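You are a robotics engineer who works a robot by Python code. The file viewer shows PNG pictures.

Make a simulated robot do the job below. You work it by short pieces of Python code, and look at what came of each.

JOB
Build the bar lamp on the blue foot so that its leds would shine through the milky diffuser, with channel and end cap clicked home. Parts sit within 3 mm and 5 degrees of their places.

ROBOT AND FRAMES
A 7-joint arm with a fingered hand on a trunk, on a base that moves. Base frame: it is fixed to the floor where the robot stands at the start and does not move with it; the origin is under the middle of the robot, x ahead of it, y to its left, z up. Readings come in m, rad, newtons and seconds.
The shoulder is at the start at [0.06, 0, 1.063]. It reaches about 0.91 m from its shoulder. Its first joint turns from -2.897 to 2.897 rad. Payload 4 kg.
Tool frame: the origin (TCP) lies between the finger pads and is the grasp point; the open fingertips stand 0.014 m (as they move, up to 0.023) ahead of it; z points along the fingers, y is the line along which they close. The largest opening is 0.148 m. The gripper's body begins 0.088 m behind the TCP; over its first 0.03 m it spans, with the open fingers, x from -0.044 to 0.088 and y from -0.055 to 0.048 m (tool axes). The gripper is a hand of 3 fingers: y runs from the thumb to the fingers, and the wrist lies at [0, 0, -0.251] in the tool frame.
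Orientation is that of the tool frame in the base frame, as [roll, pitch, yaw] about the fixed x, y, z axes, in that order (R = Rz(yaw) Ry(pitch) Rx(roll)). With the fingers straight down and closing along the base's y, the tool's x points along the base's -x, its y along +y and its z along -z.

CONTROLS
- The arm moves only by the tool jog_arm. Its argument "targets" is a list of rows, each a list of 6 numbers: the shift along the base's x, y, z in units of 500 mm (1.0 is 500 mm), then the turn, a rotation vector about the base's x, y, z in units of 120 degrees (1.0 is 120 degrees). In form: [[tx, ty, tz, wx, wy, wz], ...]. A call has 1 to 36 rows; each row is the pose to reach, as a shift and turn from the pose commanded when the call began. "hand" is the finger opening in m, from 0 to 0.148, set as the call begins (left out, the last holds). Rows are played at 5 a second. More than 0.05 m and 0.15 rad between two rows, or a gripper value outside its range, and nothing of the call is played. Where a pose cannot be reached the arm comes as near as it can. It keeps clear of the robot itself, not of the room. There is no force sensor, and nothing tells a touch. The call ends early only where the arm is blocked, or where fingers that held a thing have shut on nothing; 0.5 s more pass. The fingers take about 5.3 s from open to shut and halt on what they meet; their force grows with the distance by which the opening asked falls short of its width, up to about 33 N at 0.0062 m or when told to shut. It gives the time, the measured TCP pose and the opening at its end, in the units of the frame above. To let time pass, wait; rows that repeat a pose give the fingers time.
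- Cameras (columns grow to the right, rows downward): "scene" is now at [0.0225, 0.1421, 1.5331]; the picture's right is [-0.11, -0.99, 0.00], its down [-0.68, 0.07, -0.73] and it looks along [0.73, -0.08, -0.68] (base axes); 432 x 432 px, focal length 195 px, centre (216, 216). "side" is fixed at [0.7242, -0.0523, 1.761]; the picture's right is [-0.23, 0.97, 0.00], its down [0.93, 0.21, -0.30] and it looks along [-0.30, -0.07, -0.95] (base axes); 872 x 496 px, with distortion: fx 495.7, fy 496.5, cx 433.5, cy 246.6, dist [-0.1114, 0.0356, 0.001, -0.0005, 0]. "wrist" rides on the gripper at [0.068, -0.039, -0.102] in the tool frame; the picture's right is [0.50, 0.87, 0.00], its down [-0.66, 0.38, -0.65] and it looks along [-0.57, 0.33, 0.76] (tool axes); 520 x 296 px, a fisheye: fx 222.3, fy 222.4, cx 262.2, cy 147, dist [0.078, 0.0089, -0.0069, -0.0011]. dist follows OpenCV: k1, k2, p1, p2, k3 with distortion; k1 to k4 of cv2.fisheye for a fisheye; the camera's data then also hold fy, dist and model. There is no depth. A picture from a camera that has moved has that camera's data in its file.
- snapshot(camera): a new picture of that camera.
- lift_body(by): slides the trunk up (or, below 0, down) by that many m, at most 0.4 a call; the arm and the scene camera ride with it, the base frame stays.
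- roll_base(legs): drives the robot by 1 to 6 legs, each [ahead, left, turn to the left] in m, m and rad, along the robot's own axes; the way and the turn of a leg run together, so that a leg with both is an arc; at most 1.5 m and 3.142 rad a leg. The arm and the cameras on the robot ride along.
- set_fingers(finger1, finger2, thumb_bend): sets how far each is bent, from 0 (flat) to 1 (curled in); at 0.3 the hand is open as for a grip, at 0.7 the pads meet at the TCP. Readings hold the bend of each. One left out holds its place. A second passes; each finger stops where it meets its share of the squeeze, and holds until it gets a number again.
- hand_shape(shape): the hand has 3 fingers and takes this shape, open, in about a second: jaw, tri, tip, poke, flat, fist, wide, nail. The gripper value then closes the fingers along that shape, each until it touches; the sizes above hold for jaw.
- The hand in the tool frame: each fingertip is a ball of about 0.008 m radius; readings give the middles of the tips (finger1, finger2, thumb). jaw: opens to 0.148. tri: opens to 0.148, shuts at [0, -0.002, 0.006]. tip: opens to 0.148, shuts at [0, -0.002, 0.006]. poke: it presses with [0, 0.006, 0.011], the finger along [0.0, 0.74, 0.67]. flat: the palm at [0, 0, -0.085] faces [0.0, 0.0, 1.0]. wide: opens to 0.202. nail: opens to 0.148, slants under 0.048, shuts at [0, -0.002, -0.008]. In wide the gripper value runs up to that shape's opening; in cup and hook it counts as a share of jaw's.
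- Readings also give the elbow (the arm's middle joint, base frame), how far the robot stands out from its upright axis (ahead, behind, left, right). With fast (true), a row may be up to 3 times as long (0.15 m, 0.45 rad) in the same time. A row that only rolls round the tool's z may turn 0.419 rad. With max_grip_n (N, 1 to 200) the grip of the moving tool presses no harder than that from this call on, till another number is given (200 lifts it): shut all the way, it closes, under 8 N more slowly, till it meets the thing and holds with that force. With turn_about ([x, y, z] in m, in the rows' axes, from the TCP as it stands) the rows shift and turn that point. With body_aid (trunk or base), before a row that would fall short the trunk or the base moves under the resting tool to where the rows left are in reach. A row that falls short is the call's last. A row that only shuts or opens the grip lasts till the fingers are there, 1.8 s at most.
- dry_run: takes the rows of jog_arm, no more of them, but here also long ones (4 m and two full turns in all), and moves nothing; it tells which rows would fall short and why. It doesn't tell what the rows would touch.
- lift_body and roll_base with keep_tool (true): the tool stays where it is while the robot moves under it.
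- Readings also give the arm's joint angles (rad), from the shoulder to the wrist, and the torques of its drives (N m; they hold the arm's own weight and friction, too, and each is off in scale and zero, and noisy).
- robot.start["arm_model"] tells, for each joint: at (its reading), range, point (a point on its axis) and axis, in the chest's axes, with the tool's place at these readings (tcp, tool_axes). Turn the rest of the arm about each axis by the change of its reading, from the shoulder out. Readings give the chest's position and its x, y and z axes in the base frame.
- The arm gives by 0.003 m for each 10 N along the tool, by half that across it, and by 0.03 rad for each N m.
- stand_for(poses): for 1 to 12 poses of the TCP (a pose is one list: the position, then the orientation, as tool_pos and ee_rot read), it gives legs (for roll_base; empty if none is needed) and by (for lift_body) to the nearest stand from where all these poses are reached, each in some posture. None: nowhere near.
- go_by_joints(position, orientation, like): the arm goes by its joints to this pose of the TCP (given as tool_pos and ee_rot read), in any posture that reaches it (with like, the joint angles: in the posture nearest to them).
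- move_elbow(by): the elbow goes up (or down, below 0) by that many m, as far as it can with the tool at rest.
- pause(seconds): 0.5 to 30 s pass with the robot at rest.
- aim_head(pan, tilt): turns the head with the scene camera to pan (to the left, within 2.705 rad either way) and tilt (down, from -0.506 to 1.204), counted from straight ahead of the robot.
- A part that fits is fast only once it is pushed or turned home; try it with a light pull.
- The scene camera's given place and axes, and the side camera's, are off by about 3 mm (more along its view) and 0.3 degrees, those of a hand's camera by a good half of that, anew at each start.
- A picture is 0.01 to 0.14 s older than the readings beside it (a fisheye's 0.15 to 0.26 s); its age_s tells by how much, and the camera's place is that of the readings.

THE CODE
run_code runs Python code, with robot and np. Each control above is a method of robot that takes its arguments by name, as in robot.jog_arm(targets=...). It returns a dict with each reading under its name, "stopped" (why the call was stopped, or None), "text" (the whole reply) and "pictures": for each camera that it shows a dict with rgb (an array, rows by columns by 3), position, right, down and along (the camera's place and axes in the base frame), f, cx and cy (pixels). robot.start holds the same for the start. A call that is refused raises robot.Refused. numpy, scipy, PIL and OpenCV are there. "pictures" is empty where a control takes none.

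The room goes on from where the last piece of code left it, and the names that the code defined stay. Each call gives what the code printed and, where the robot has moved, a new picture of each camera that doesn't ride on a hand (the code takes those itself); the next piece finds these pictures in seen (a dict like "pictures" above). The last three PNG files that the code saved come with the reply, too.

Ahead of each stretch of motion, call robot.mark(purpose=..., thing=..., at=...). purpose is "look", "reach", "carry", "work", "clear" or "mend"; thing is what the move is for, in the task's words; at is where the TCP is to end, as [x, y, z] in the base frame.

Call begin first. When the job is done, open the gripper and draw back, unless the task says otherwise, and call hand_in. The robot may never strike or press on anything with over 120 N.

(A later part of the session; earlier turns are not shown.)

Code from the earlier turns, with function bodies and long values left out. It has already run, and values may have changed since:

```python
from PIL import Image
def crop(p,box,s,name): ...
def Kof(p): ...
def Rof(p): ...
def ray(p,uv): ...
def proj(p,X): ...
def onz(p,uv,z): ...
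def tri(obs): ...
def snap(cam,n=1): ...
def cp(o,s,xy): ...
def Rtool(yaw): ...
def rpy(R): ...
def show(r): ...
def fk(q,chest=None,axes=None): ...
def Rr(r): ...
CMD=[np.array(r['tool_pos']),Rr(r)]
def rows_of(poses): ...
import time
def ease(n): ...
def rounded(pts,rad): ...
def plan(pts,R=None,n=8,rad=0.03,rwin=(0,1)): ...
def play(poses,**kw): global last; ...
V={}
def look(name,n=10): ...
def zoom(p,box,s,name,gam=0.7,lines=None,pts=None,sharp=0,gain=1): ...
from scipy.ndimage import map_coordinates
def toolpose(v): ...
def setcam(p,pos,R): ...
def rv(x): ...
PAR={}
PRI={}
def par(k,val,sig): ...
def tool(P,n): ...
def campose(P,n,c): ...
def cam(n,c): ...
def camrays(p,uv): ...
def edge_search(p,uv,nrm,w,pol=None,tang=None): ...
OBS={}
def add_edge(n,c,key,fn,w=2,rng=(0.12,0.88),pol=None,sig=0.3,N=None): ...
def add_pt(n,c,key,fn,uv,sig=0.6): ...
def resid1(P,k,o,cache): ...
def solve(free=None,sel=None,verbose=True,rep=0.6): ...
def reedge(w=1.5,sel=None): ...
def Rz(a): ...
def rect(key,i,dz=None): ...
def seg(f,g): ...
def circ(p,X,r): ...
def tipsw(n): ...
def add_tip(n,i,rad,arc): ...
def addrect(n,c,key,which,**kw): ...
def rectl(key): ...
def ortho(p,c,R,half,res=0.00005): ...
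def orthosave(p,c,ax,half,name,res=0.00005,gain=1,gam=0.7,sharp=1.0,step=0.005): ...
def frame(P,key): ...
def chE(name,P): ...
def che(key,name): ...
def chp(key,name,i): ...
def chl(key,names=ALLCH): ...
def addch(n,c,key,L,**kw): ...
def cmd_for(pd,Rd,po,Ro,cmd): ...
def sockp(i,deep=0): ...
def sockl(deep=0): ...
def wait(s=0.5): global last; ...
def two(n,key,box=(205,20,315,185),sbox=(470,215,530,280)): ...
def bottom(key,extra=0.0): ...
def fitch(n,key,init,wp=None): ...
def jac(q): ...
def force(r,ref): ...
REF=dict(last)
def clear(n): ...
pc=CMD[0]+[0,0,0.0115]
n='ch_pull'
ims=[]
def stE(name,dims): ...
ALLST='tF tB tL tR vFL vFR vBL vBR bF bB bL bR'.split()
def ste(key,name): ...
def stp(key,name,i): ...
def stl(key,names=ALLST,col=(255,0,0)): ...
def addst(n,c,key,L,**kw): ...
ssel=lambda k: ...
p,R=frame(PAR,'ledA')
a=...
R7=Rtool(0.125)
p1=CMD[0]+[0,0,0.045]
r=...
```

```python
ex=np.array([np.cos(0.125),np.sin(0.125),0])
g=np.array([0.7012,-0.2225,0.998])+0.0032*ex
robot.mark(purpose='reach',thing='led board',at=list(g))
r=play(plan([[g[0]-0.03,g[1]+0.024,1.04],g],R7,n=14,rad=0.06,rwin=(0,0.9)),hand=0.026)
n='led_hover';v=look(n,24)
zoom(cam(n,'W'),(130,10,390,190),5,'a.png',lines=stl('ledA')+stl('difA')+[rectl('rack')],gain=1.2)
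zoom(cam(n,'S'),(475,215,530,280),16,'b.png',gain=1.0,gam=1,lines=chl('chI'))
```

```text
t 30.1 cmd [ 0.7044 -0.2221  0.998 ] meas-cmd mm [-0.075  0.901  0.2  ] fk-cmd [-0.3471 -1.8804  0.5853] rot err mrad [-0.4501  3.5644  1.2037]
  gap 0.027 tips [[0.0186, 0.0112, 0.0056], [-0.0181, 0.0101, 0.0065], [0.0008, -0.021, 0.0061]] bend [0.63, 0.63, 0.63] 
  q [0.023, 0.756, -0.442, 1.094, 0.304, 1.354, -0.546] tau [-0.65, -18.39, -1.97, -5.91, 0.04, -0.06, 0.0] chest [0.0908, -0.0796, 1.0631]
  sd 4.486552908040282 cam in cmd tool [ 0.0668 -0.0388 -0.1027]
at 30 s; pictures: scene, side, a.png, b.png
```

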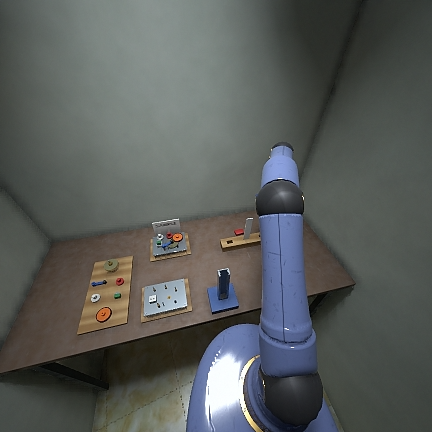

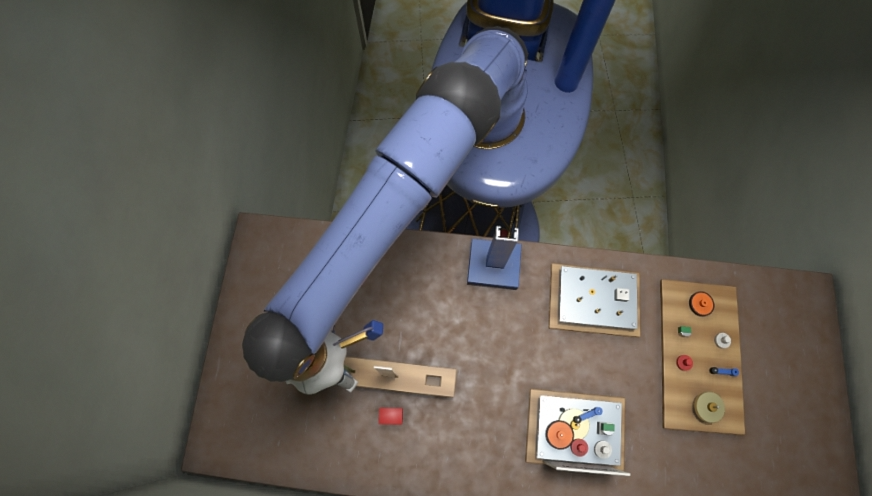

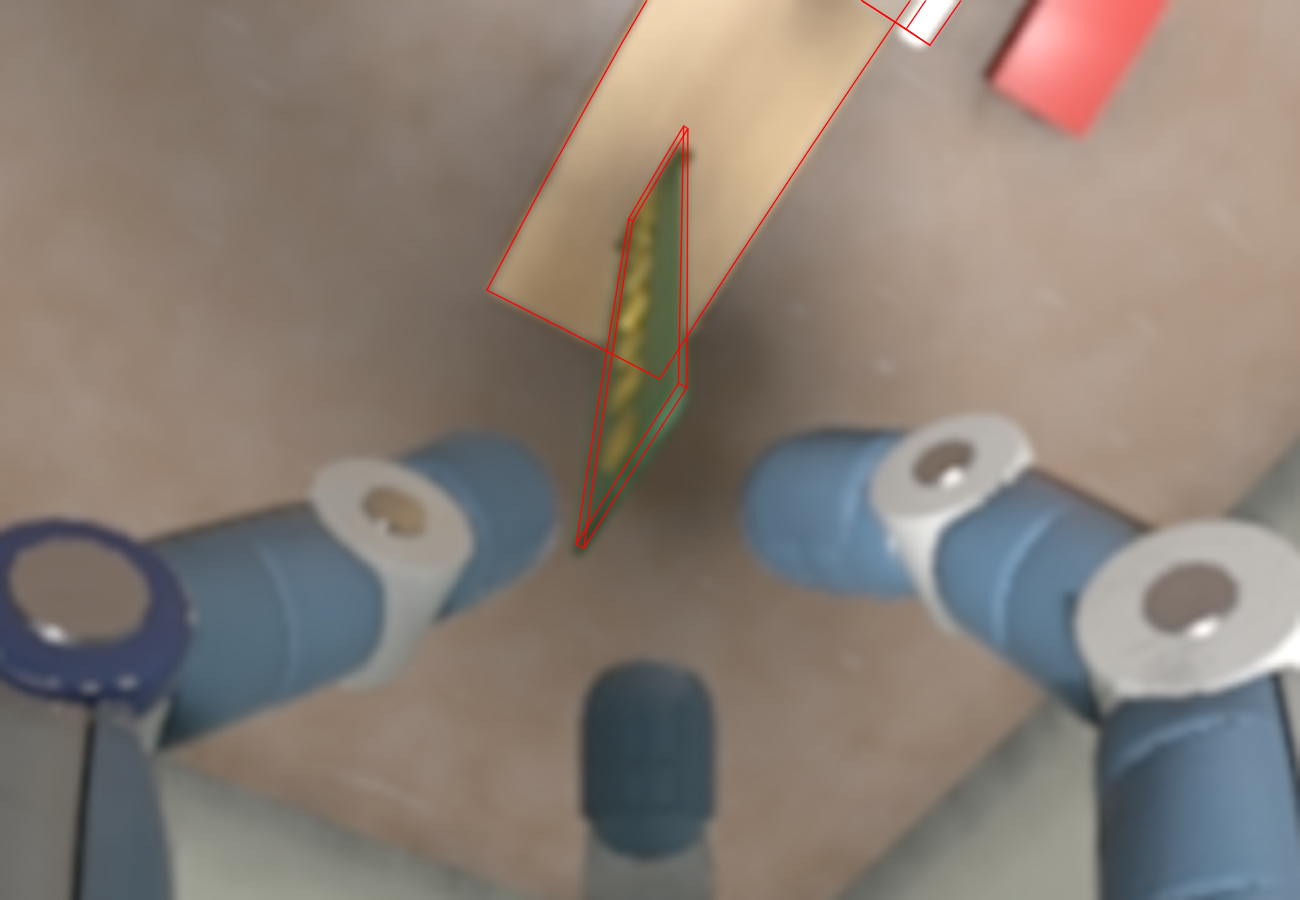

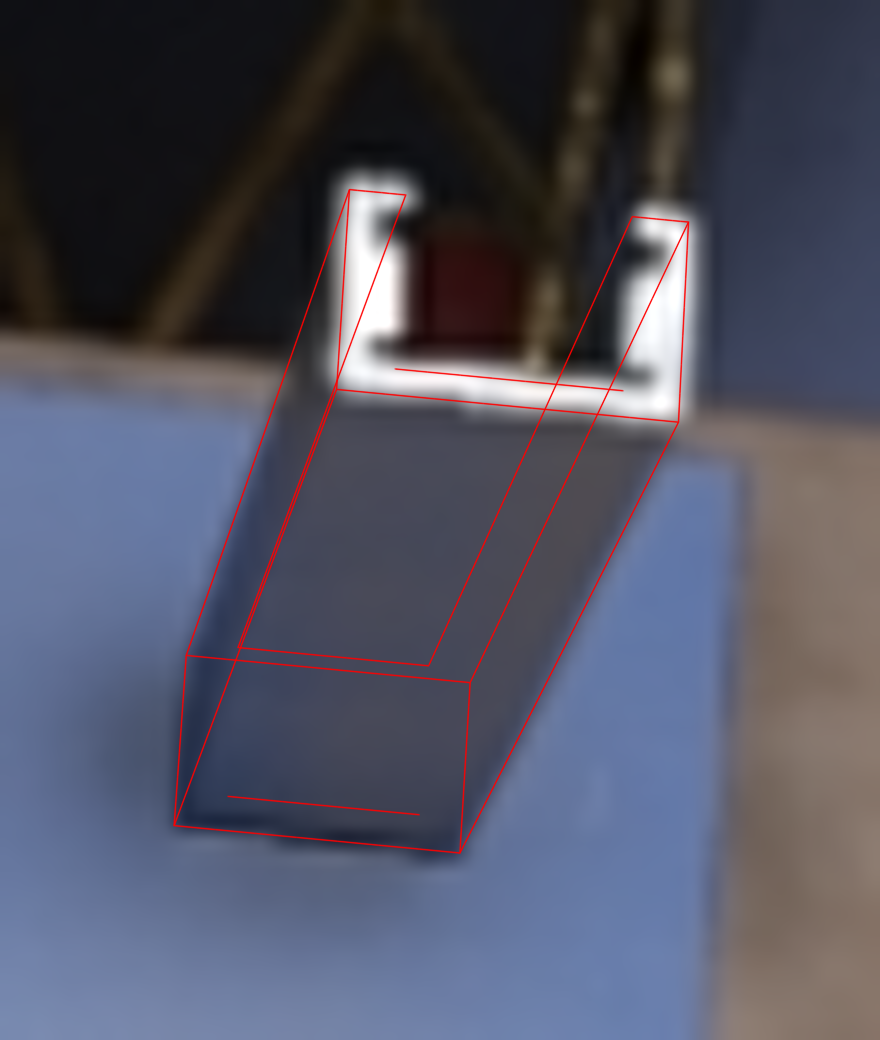

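```python
def edge_search(p,uv,nrm,w,pol=None,tang=None):
    img=p['rgbf'];ts=np.arange(-w,w+1e-6,0.05);out=[]
    for q,nv in zip(uv,nrm):
        tg=np.array([-nv[1],nv[0]]);x0,y0=max(int(q[0])-9,0),max(int(q[1])-9,0);sub=img[y0:y0+20,x0:x0+20]
        xy=np.array([[q+o*tg+np.outer(ts+s,nv) for o in (-0.7,0,0.7)] for s in (0.6,-0.6)])
        val=np.stack([map_coordinates(sub[...,k],[xy[...,1]-y0,xy[...,0]-x0],order=3,mode='nearest') for k in range(3)],-1)
        G=(val[0]-val[1]).sum(0)
        g=np.linalg.norm(G,axis=1) if pol is None else (np.abs(G@np.array(pol)) if isinstance(pol,tuple) else G@np.array(pol))
        i=np.argmax(g)
        if 0<i<len(ts)-1 and g[i]>9: out.append(q+ts[i]*nv)
    return np.array(out).reshape(-1,2)
GR=(-1,1,0)
for m in ('ch_w3','ch_m','ch_i1','ch_i3','ch_pull'):
    clear(m);PAR.pop('t_'+m,None);V[m].pop('tp',None)
for k in ('chD','chE_','chF','chG','chI'): PAR.pop(k,None)
PRI['chH']=(np.r_[PAR['chH'][:3],0,0,0.125],np.array([.01,.01,.01,.004,.004,.05]))
m='ch_free';addrect(m,'W','foot',[(0,.03,.5),(1,.1,.9),(2,.03,.2),(2,.8,.97),3],pol=[-1,0.3,1.6]);addrect(m,'W','rack',[(0,.5,.95),1],pol=(1,.5,0))
addch(m,'W','chH',[('tB',.05,.4),'tR','tBi','tFL',('vFL',.05,.95),('vFR',.05,.4),'fB',('bF',.3,.97)],sig=0.35)
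addch('led_hover','S','chH',['tL','tR','tB','tFL','tFR','tBi',('vBL',.2,.9),('vFR',.5,.9)],sig=0.45)
addrect(n,'W','rack',[(0,.03,.4),(2,.6,.95),(3,.55,.95)],pol=(1,.5,-.7))
for k in [k for k in OBS if k[2].startswith('ledA_')]: OBS.pop(k)
PAR['ledA'][2]=0.971;PRI['ledd'][1][0]=0.0001
for m in ('ch_hover','ch_pre','ch_up','led_hover'): addst(m,'W','ledA',[('vFR',.03,.8 if m!='led_hover' else .15),('vBL',.03,.8),'tB'],w=2,pol=GR)
addst('start','S','ledA',[('vBR',.05,.8),('vFL',.05,.8),'tF'],w=1.5,pol=GR)
t=time.time();solve(verbose=False);reedge(1.5,lambda k:k[0] in('ch_free','led_hover') or k[2].startswith('led'));solve();print(time.time()-t)
zoom(cam(n,'W'),(200,10,330,140),8,'a.png',lines=stl('ledA')+stl('difA')+[rectl('rack')],gain=1.2)
tp,tR=tool(PAR,n);p,R=frame(PAR,'ledA');print('tool-cmd',(tp-CMD[0])*1e3,'grip point in tool',(p+R@[0,0,-0.021]-tp)@tR*1e3)
```

```text
W [-0.32  1.85  0.89 -2.03  0.29 -2.2 ] +- [0.36 0.3  0.77 1.17 1.44 1.1 ]
S [ 2.86  1.3   4.92 -2.    2.43  4.86] +- [1.8  1.55 1.52 1.76 1.96 1.35]
C [-3.01 -0.36  3.63 -2.13  1.46 -2.07] +- [2.24 2.63 2.89 3.61 3.38 2.09]
foot [434.9    2.85 823.98 117.79  89.89  99.07] +- [0.45 0.35 1.04 2.48 0.25 0.27]
rack [ 694.2  -143.4   832.43  126.07   50.11  240.81] +- [0.44 0.33 1.06 1.95 0.27 0.5 ]
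table [800.] +- [20.]
tipr [8.49] +- [0.21]
t_start [ 0.03  0.06 -0.01 -0.01  0.02  0.01] +- [0.37 0.37 0.37 0.67 0.68 0.68]
t_rolled [-0.4   0.12 -0.14 -0.1   0.35  0.44] +- [0.37 0.38 0.37 0.66 0.69 0.68]
t_ch_hover [-0.23  0.53  0.16  0.37  0.44 -0.42] +- [0.23 0.22 0.28 0.61 0.63 0.63]
tipd [0.63 0.03] +- [0.32 0.64]
t_ch_pre [-0.36 -0.08 -0.17  0.11 -0.08  0.22] +- [0.22 0.21 0.28 0.6  0.64 0.64]
t_ch_grip [ 0.01  0.4  -0.27  0.36  0.02  0.05] +- [0.27 0.25 0.33 0.67 0.68 0.69]
chd [ 21.97  35.4    2.87  11.8  163.62   5.2 ] +- [0.12 0.13 0.1  0.4  0.92 0.63]
chA [ 683.51  -63.68 1004.54   -0.83   -1.34  126.38] +- [0.48 0.25 0.9  1.38 1.53 4.77]
t_ch_up [ 0.26 -0.67 -0.11 -0.28 -0.28 -0.01] +- [0.24 0.25 0.31 0.65 0.66 0.66]
chB [ 687.46  -61.34 1054.92  -51.84   74.36  147.93] +- [0.58 0.32 0.92 1.97 2.49 6.81]
t_ch_near [ 0.41 -0.13  0.29 -0.03 -0.28  0.05] +- [0.28 0.25 0.36 0.66 0.68 0.69]
chC [ 454.2     2.38 1028.44  -40.5   -37.92  102.61] +- [0.59 0.31 0.91 2.05 2.58 6.37]
sock [-0.1  -0.41 17.29 16.98 27.97 19.21  0.21] +- [0.22 0.2  0.52 0.73 0.78 1.03 2.97]
chH [434.55   2.7  995.94  -0.68  -0.88 126.88] +- [0.48 0.28 0.85 1.8  1.88 5.19]
t_ch_i2 [-0.22  0.33  0.07 -0.08  0.37 -0.08] +- [0.26 0.23 0.29 0.63 0.64 0.69]
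ledd [  1.61  28.36 160.  ] +- [ 0.09  0.46 10.  ]
difd [  3.21  28.35 160.  ] +- [ 0.16  0.44 10.  ]
ledA [ 700.69 -222.3   971.65    0.79  -20.41  125.54] +- [0.48 0.55 1.   5.77 3.44 7.34]
difA [ 690.3  -143.58  970.15   -5.91  -37.33  126.69] +- [ 0.67  0.53  1.39  4.98  5.56 11.  ]
t_ch_free [ 0.3  -0.69 -0.01 -0.27 -0.69 -0.2 ] +- [0.26 0.23 0.31 0.63 0.62 0.66]
t_led_hover [ 0.18  0.09  0.15 -0.03  0.2   0.01] +- [0.29 0.34 0.37 0.69 0.67 0.69]
  big ('rolled', 'W', 'foot_e3') 18 -0.65 0.05
  big ('ch_near', 'W', 'chC1') 3 0.56 0.44
  big ('ch_near', 'S', 'chC1') 3 0.2 0.59
  big ('ch_hover', 'W', 'ledAp1') 3 0.02 0.78
  big ('led_hover', 'S', 'chH_tB_0.15') 6 -1.01 0.73
cost 235.051012674058 199
9.087131023406982
tool-cmd [ 0.3008 -0.0568  0.4247] grip point in tool [ 0.3149 -3.3567 47.7845]
at 30 s; pictures: a.png
```

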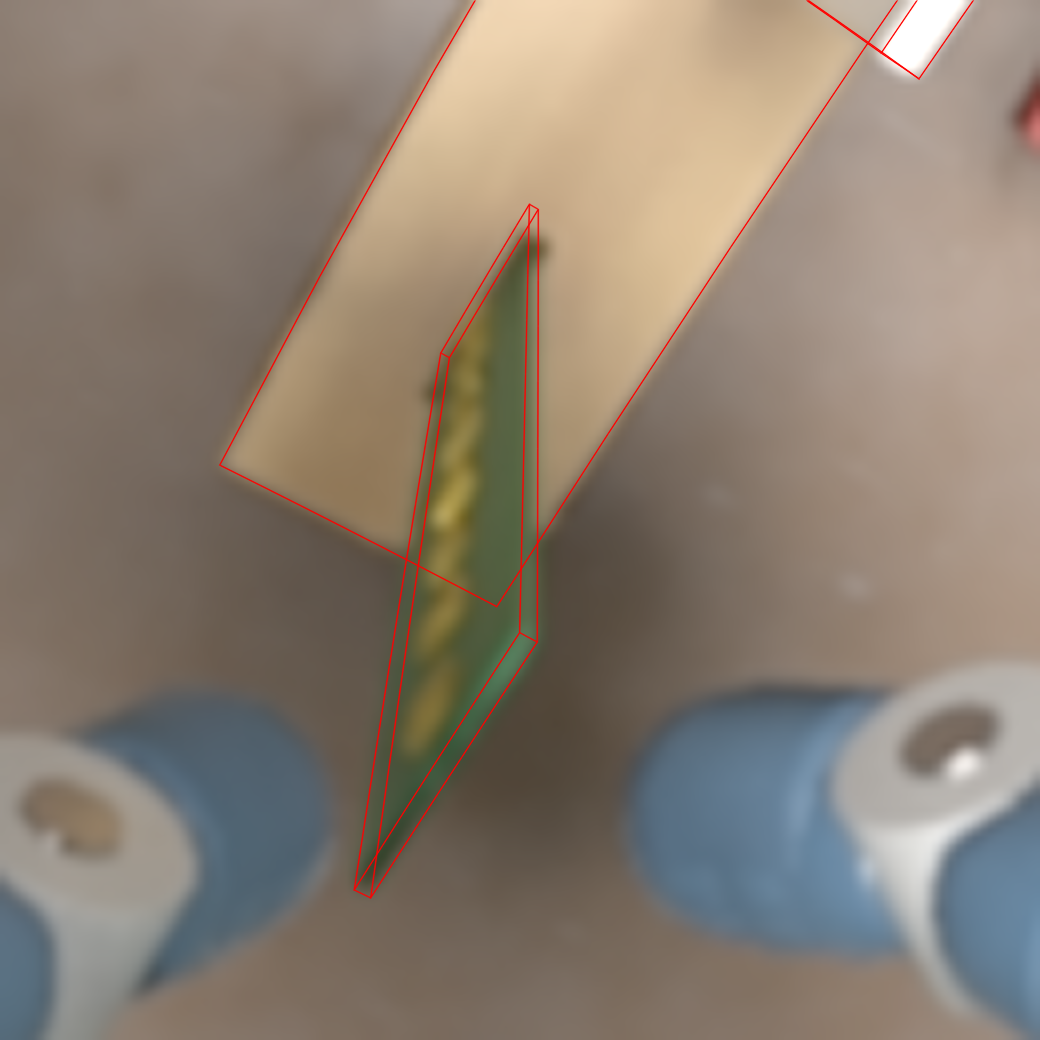

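```python
g=CMD[0]+[0,0.0002,-0.0422]
robot.mark(purpose='reach',thing='led board',at=list(g))
r=play(plan([g],n=5))
v=look('led_pre',16)
r=play([(CMD[0],CMD[1])],hand=0.0,max_grip_n=8)
n='led_grip';v=look(n,24)
zoom(cam('led_pre','W'),(150,10,370,210),5,'a.png',lines=stl('ledA'),gain=1.2)
zoom(cam(n,'W'),(150,10,370,210),5,'b.png',lines=stl('ledA'),gain=1.2)
```

```text
t 31.4 cmd [ 0.7044 -0.2219  0.9558] meas-cmd mm [-0.775  0.201  0.1  ] fk-cmd [-1.0264 -1.6498  0.4965] rot err mrad [-0.4501  3.5644  1.2037]
  gap 0.027 tips [[0.0186, 0.0112, 0.0056], [-0.0181, 0.0101, 0.0065], [0.0008, -0.021, 0.0061]] bend [0.63, 0.63, 0.63] 
  q [0.019, 0.782, -0.426, 1.18, 0.311, 1.243, -0.559] tau [-0.13, -18.54, -1.9, -5.74, 0.08, -0.07, -0.04] chest [0.0908, -0.0797, 1.0631]
  sd 4.293746451458143 cam in cmd tool [ 0.0672 -0.0388 -0.1034]
t 33.3 cmd [ 0.7044 -0.2219  0.9558] meas-cmd mm [-0.775  0.201  0.5  ] fk-cmd [-1.7716 -1.5195 -0.1471] rot err mrad [-0.1995  1.5801  1.2037]
  gap 0.004 tips [[0.0061, 0.0044, 0.0063], [-0.0062, 0.005, 0.0046], [-0.0001, -0.0099, 0.0052]] bend [0.7, 0.7, 0.68] 
  q [0.019, 0.782, -0.426, 1.182, 0.311, 1.243, -0.559] tau [-0.26, -18.17, -2.05, -6.03, 0.05, -0.02, -0.01] chest [0.0907, -0.0796, 1.063]
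  sd 4.871152872638225 cam in cmd tool [ 0.0672 -0.0389 -0.1038]
at 33 s; pictures: scene, side, a.png, b.png
```

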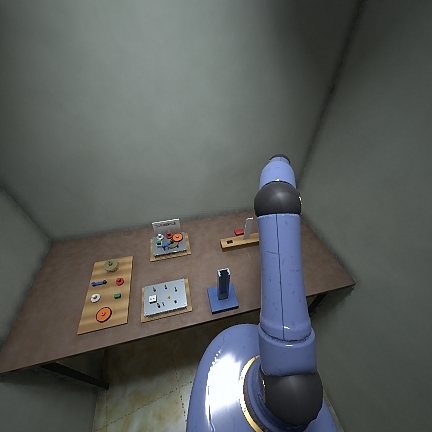

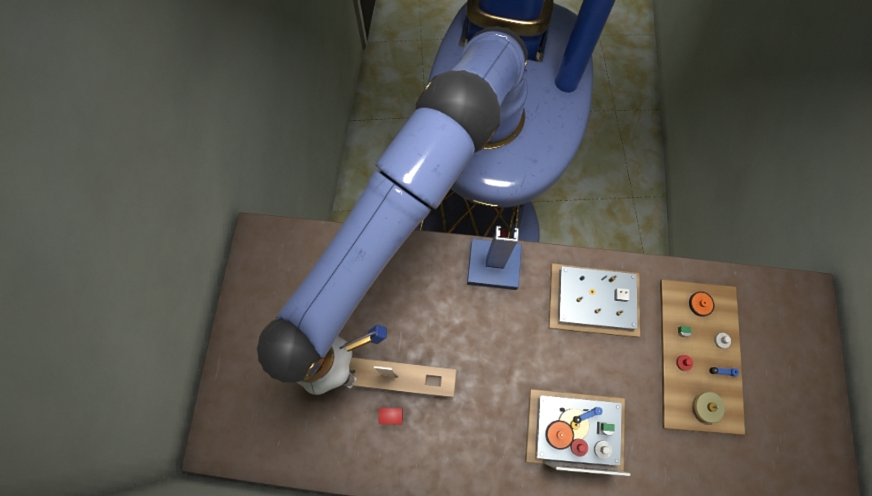

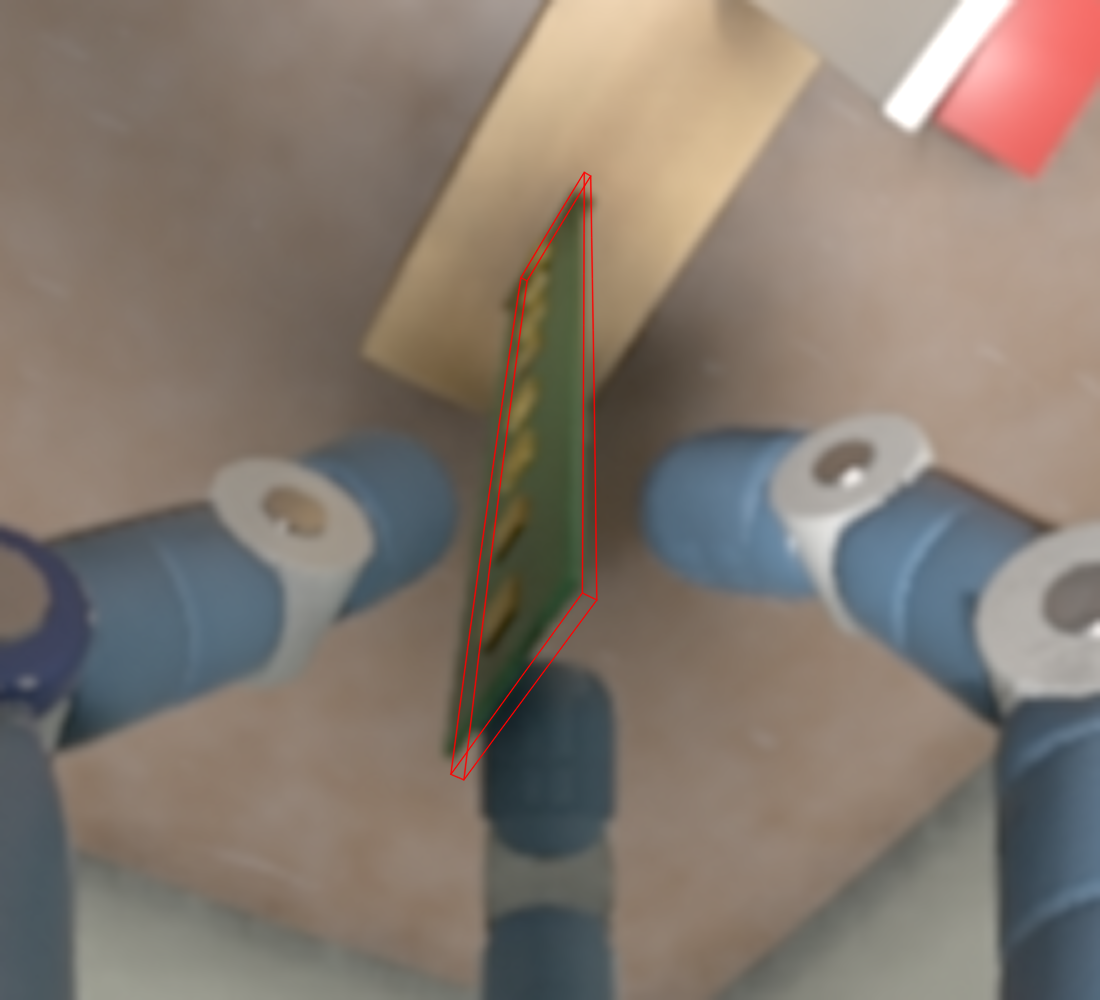

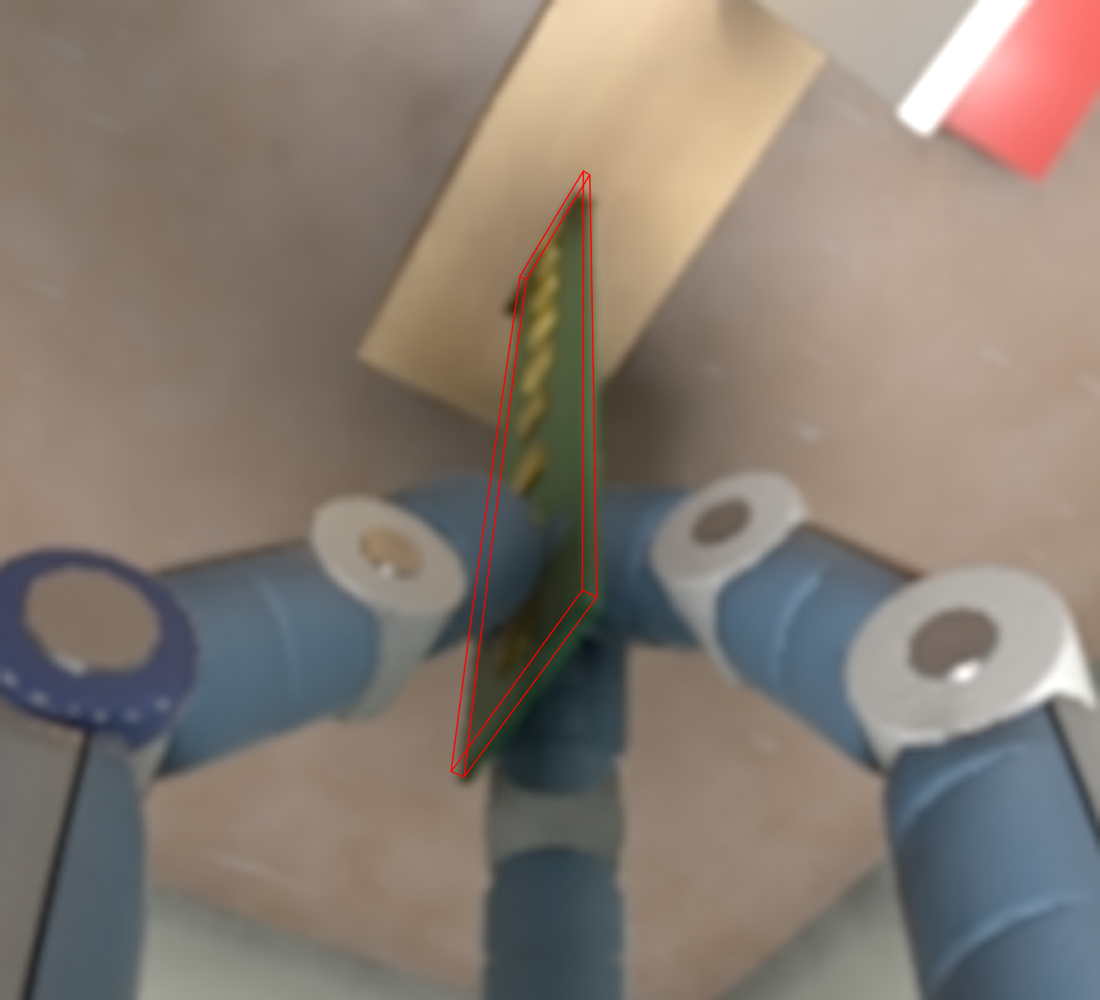

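```python
g=CMD[0]+[0,0,0.045]
robot.mark(purpose='carry',thing='led board',at=list(g))
r=play(plan([g],n=6)+[(g,CMD[1])])
n='led_up';v=look(n,24)
par('ledB',PAR['ledA']+[0.001,0,0.045,0,0.01,0],[.01]*3+[.2]*3)
zoom(cam(n,'W'),(170,10,350,190),6,'a.png',lines=stl('ledB'),gain=1.3)
zoom(cam(n,'W'),(170,10,350,190),6,'b.png',gain=1.3,sharp=1)
```

```text
t 34.9 cmd [ 0.7044 -0.2219  1.0008] meas-cmd mm [-0.875 -0.299  1.2  ] fk-cmd [-0.9966 -0.9254  0.8678] rot err mrad [-0.1995  1.5801  1.2037]
  gap 0.0039 tips [[0.0062, 0.0042, 0.0051], [-0.007, 0.004, 0.0052], [0.0007, -0.0107, 0.0063]] bend [0.7, 0.7, 0.68] 
  q [0.028, 0.75, -0.429, 1.091, 0.293, 1.36, -0.539] tau [0.01, -18.1, -1.88, -6.41, 0.02, 0.08, -0.01] chest [0.0907, -0.0796, 1.063]
  sd 4.311216789818127 cam in cmd tool [ 0.0677 -0.0381 -0.1031]
at 35 s; pictures: scene, side, a.png, b.png
```

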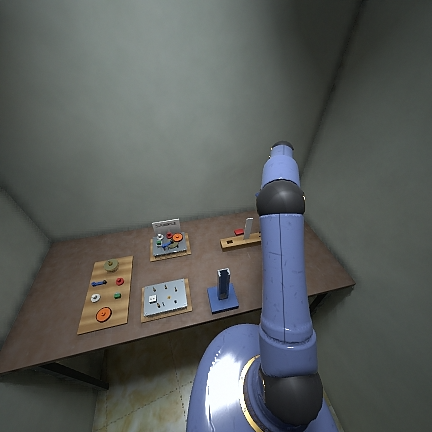

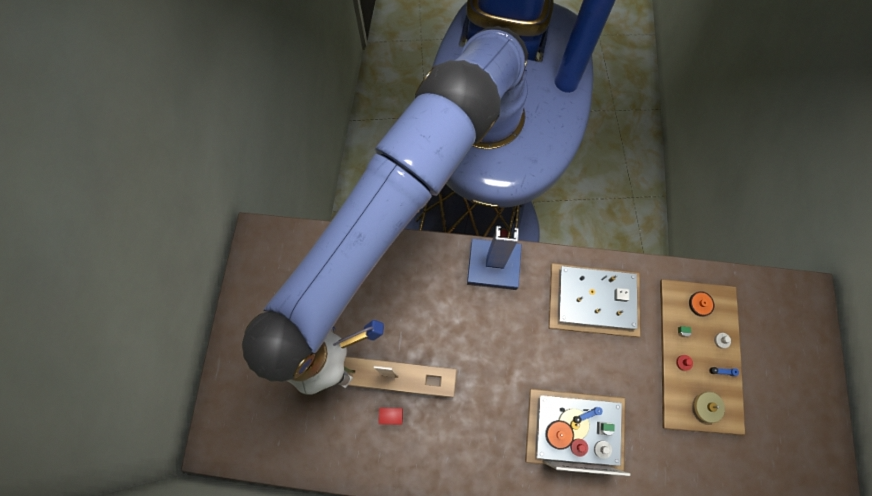

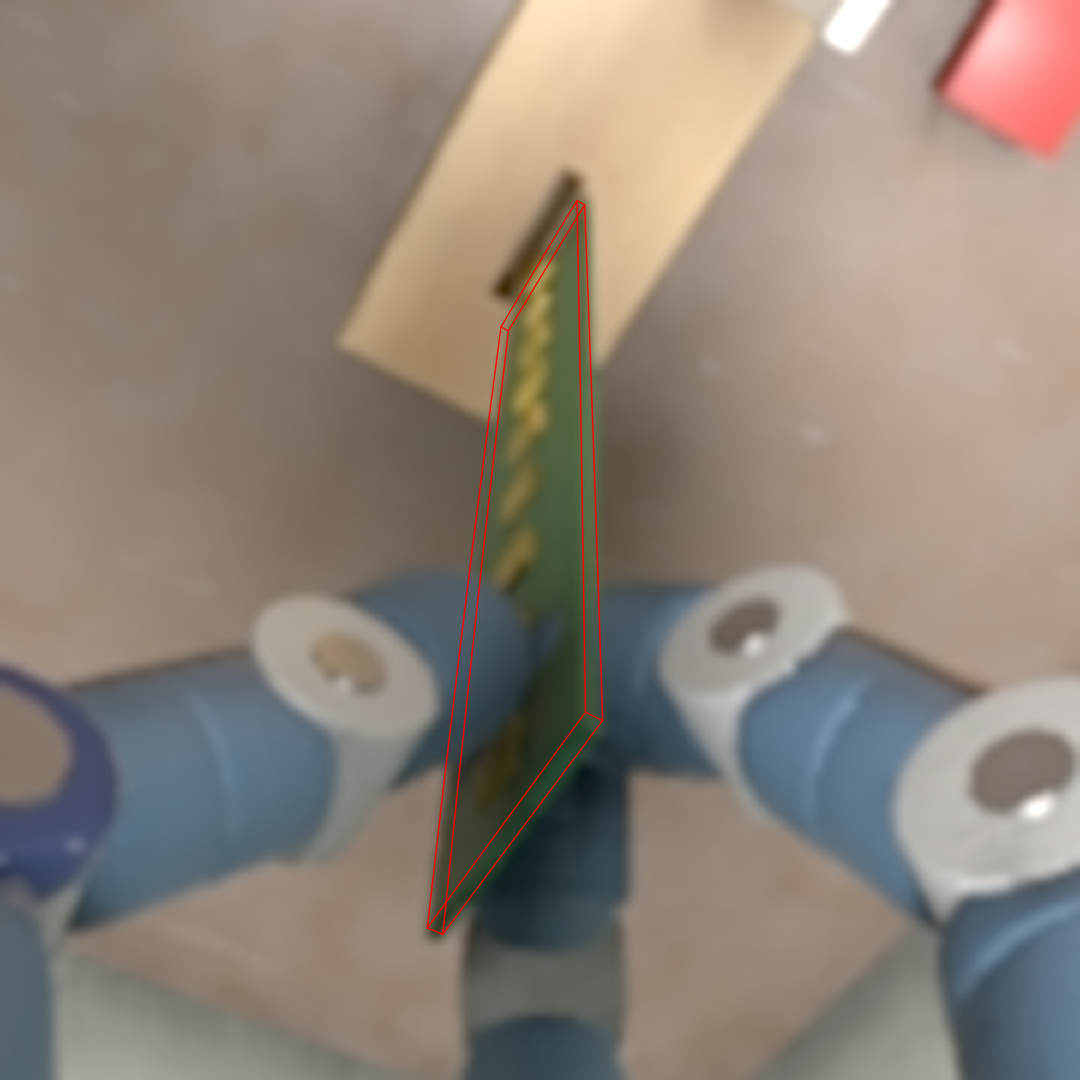

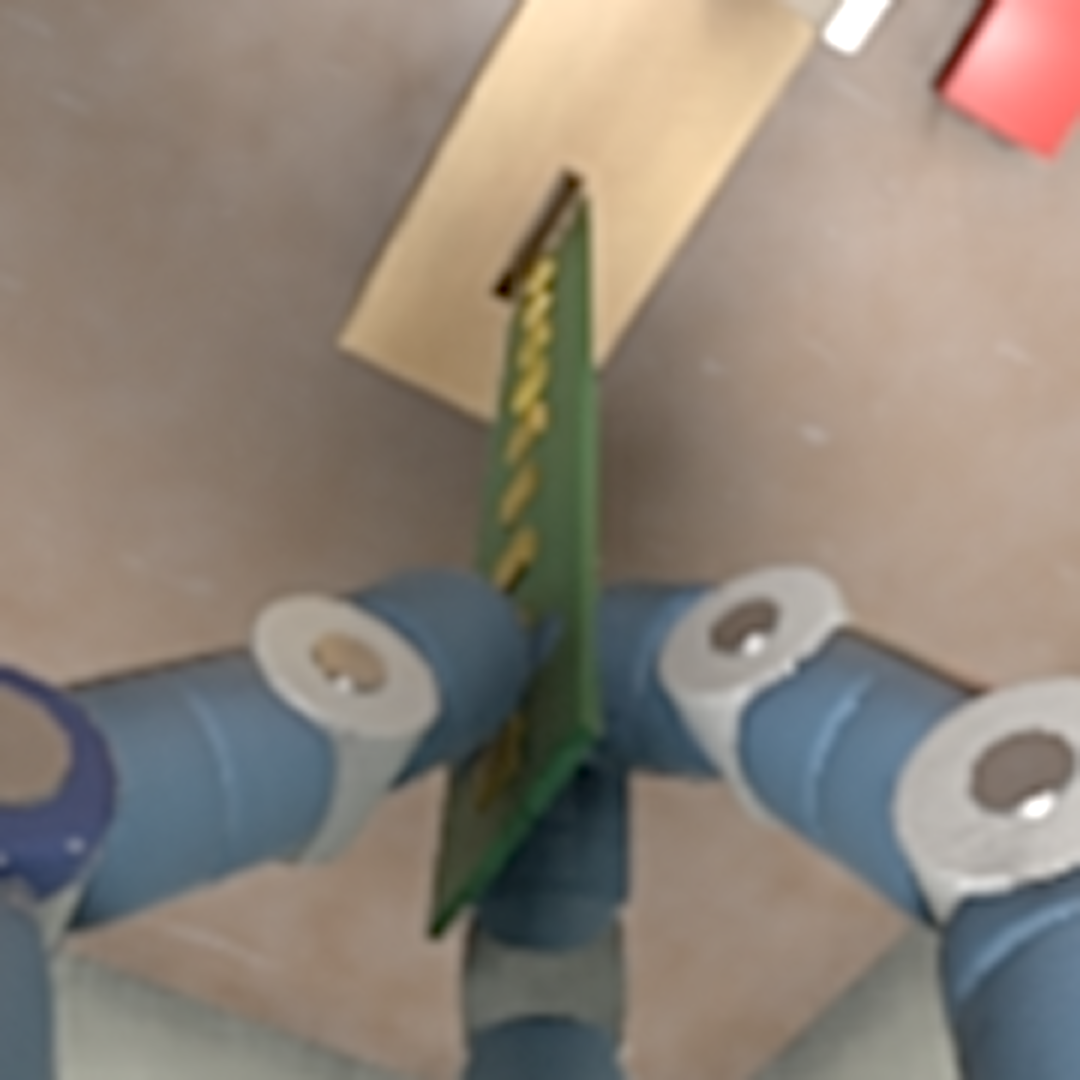

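```python
addrect(n,'W','rack',[(0,.03,.4),(2,.6,.95),(3,.55,.95)],pol=(1,.5,-.7))
for j,(nm,i,q) in enumerate([('tM',0,(434,940)),('tM',1,(595,735)),('bM',1,(585,195))]): add_pt(n,'W','ledBp%d'%j,stp('ledB',nm,i),cp((170,10),6,q),1)
addst(n,'W','ledB',[('vFR',.42,.9),('vFR',.01,.1),('vBL',.03,.9),'tB'],w=2,pol=GR)
solve(['ledB','t_'+n],lambda k:k[0]==n)
CY=0.124
def CH(x,y,z): return PAR['chH'][:3]+Rz(CY)@np.array([x,y,z])*1e-3
def inCH(X): return (np.array(X)-PAR['chH'][:3])@Rz(CY)*1e3
def Rst(roll,pitch=0): return Rz(CY)@rv([0,pitch,0])@rv([-roll,0,0])
po,Ro=frame(PAR,'ledB');cn=stp('ledB','bM',1)(PAR)
pc,Rc=cmd_for(CH(3,10,10),Rst(0.157),cn,Ro,V[n]['cmd']);print(pc)
ps=plan([[0.58,-0.16,1.165],pc+[0.004,-0.004,0.018],pc],Rc,n=17,rad=[0.15,0.03],rwin=(0.1,0.9))
print(robot.dry_run(targets=rows_of(ps))['text'])
cl=(cn-CMD[0])@CMD[1]
print(np.array([inCH(p+R@cl) for p,R in ps]).round(0))
```

```text
ledB [ 703.74 -223.28 1015.26   23.01   -5.06  123.49] +- [ 0.92  1.36  1.97  8.44  5.3  10.09]
t_led_up [ 0.84  0.91 -0.3   0.52 -0.44 -0.07] +- [0.19 0.25 0.37 0.68 0.68 0.7 ]
cost 21.360996185692724 10
[0.4358 0.0227 1.1517]
every row is in reach
fingertips at the last pose, as now bent (base frame): [[0.438, 0.029, 1.146], [0.439, 0.016, 1.148], [0.425, 0.021, 1.146]]
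[[ 238. -238. -137.]
 [ 232. -235. -129.]
 [ 223. -228. -115.]
 [ 210. -220.  -97.]
 [ 193. -212.  -75.]
 [ 174. -200.  -50.]
 [ 153. -183.  -26.]
 [ 129. -163.   -5.]
 [ 105. -138.   12.]
 [  83. -110.   22.]
 [  63.  -81.   25.]
 [  45.  -55.   26.]
 [  29.  -31.   27.]
 [  17.  -12.   27.]
 [   8.    3.   22.]
 [   4.    9.   13.]
 [   3.   10.   10.]]
at 35 s; pictures: scene, side
```

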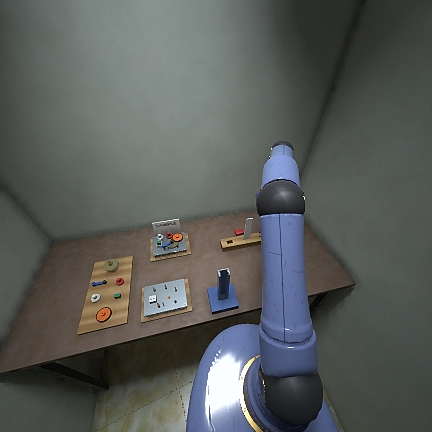

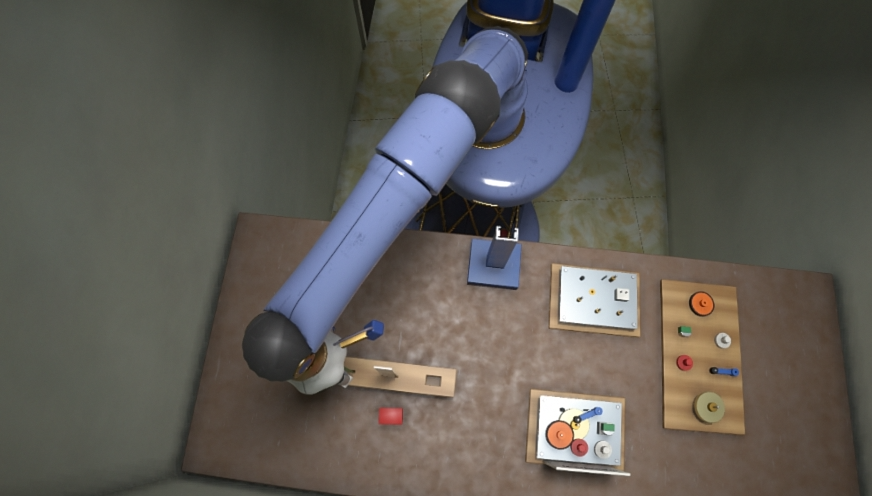

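```python
robot.mark(purpose='carry',thing='led board',at=list(pc))
r=play(ps+[ps[-1]])
n='led_o1';v=look(n,30)
def pose6(p,R):
    z=R[:,2];ax=np.cross([0,0,1],z);w=ax/(np.linalg.norm(ax)+1e-15)*np.arccos(z[2]);Y=rv(w).T@R;return np.r_[p,w[0],w[1],np.arctan2(Y[1,0],Y[0,0])]
def carried(key,n0,n1):
    p,R=frame(PAR,key);a,b=V[n0]['cmd'],V[n1]['cmd'];D=b[1]@a[1].T;return pose6(b[0]+D@(p-a[0]),D@R)
par('ledC',carried('ledB','led_up',n),[.01]*3+[.2]*3)
def prof(col=(255,255,0)):
    h=[(-11,17.7),(-11,11.8),(-8.3,11.8),(-8.3,14.7),(-4.5,14.7),(-4.5,11.8),(5.7,11.8),(5.7,14.7),(8.1,14.7)]
    q=[(11,17.7)]+h+[(x,-y) for x,y in h[::-1]]+[(11,-17.7),(11,17.7)]
    return [(np.array([CH(x,y,0) for x,y in q]),col)]
def around(p,X,h): c=proj(p,X)[0].round().astype(int);return (max(c[0]-h[0],0),max(c[1]-h[1],0),c[0]+h[0],c[1]+h[1])
def pair(n,c,key,name,h=(32,40),s=11,X=None,**kw):
    p=cam(n,c);b=around(p,CH(0,0,0) if X is None else X,h);ims=[]
    for L in (None,(stl(key) if isinstance(key,str) else key)+prof()): zoom(p,b,s,name,lines=L,**kw);ims.append(np.array(Image.open(name)))
    Image.fromarray(np.hstack(ims)).save(name)
zoom(cam(n,'W'),(170,0,350,180),6,'a.png',lines=stl('ledC')+prof()+[rectl('foot')],gain=1.3)
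pair(n,'W','ledC','b.png',gain=1.3,sharp=1);pair(n,'S','ledC','c.png',X=CH(0,5,30),gain=1.2)
```

```text
t 38.8 cmd [0.4358 0.0227 1.1517] meas-cmd mm [-0.2701 -0.5021  0.8711] fk-cmd [-0.9389 -1.5148  0.3513] rot err mrad [0.7637 3.518  0.9696]
  gap 0.0037 tips [[0.0062, 0.0042, 0.0051], [-0.0057, 0.0045, 0.0047], [0.0007, -0.0107, 0.0063]] bend [0.7, 0.7, 0.68] 
  q [-0.62, -0.136, -0.126, 1.827, -0.18, 1.525, 0.386] tau [-0.33, -5.36, 0.22, -6.25, -0.1, 0.06, -0.02] chest [0.0906, -0.0795, 1.063]
  sd 4.0659055365239825 cam in cmd tool [ 0.0663 -0.0396 -0.1036]
at 39 s; pictures: scene, side, a.png, b.png, c.png
```

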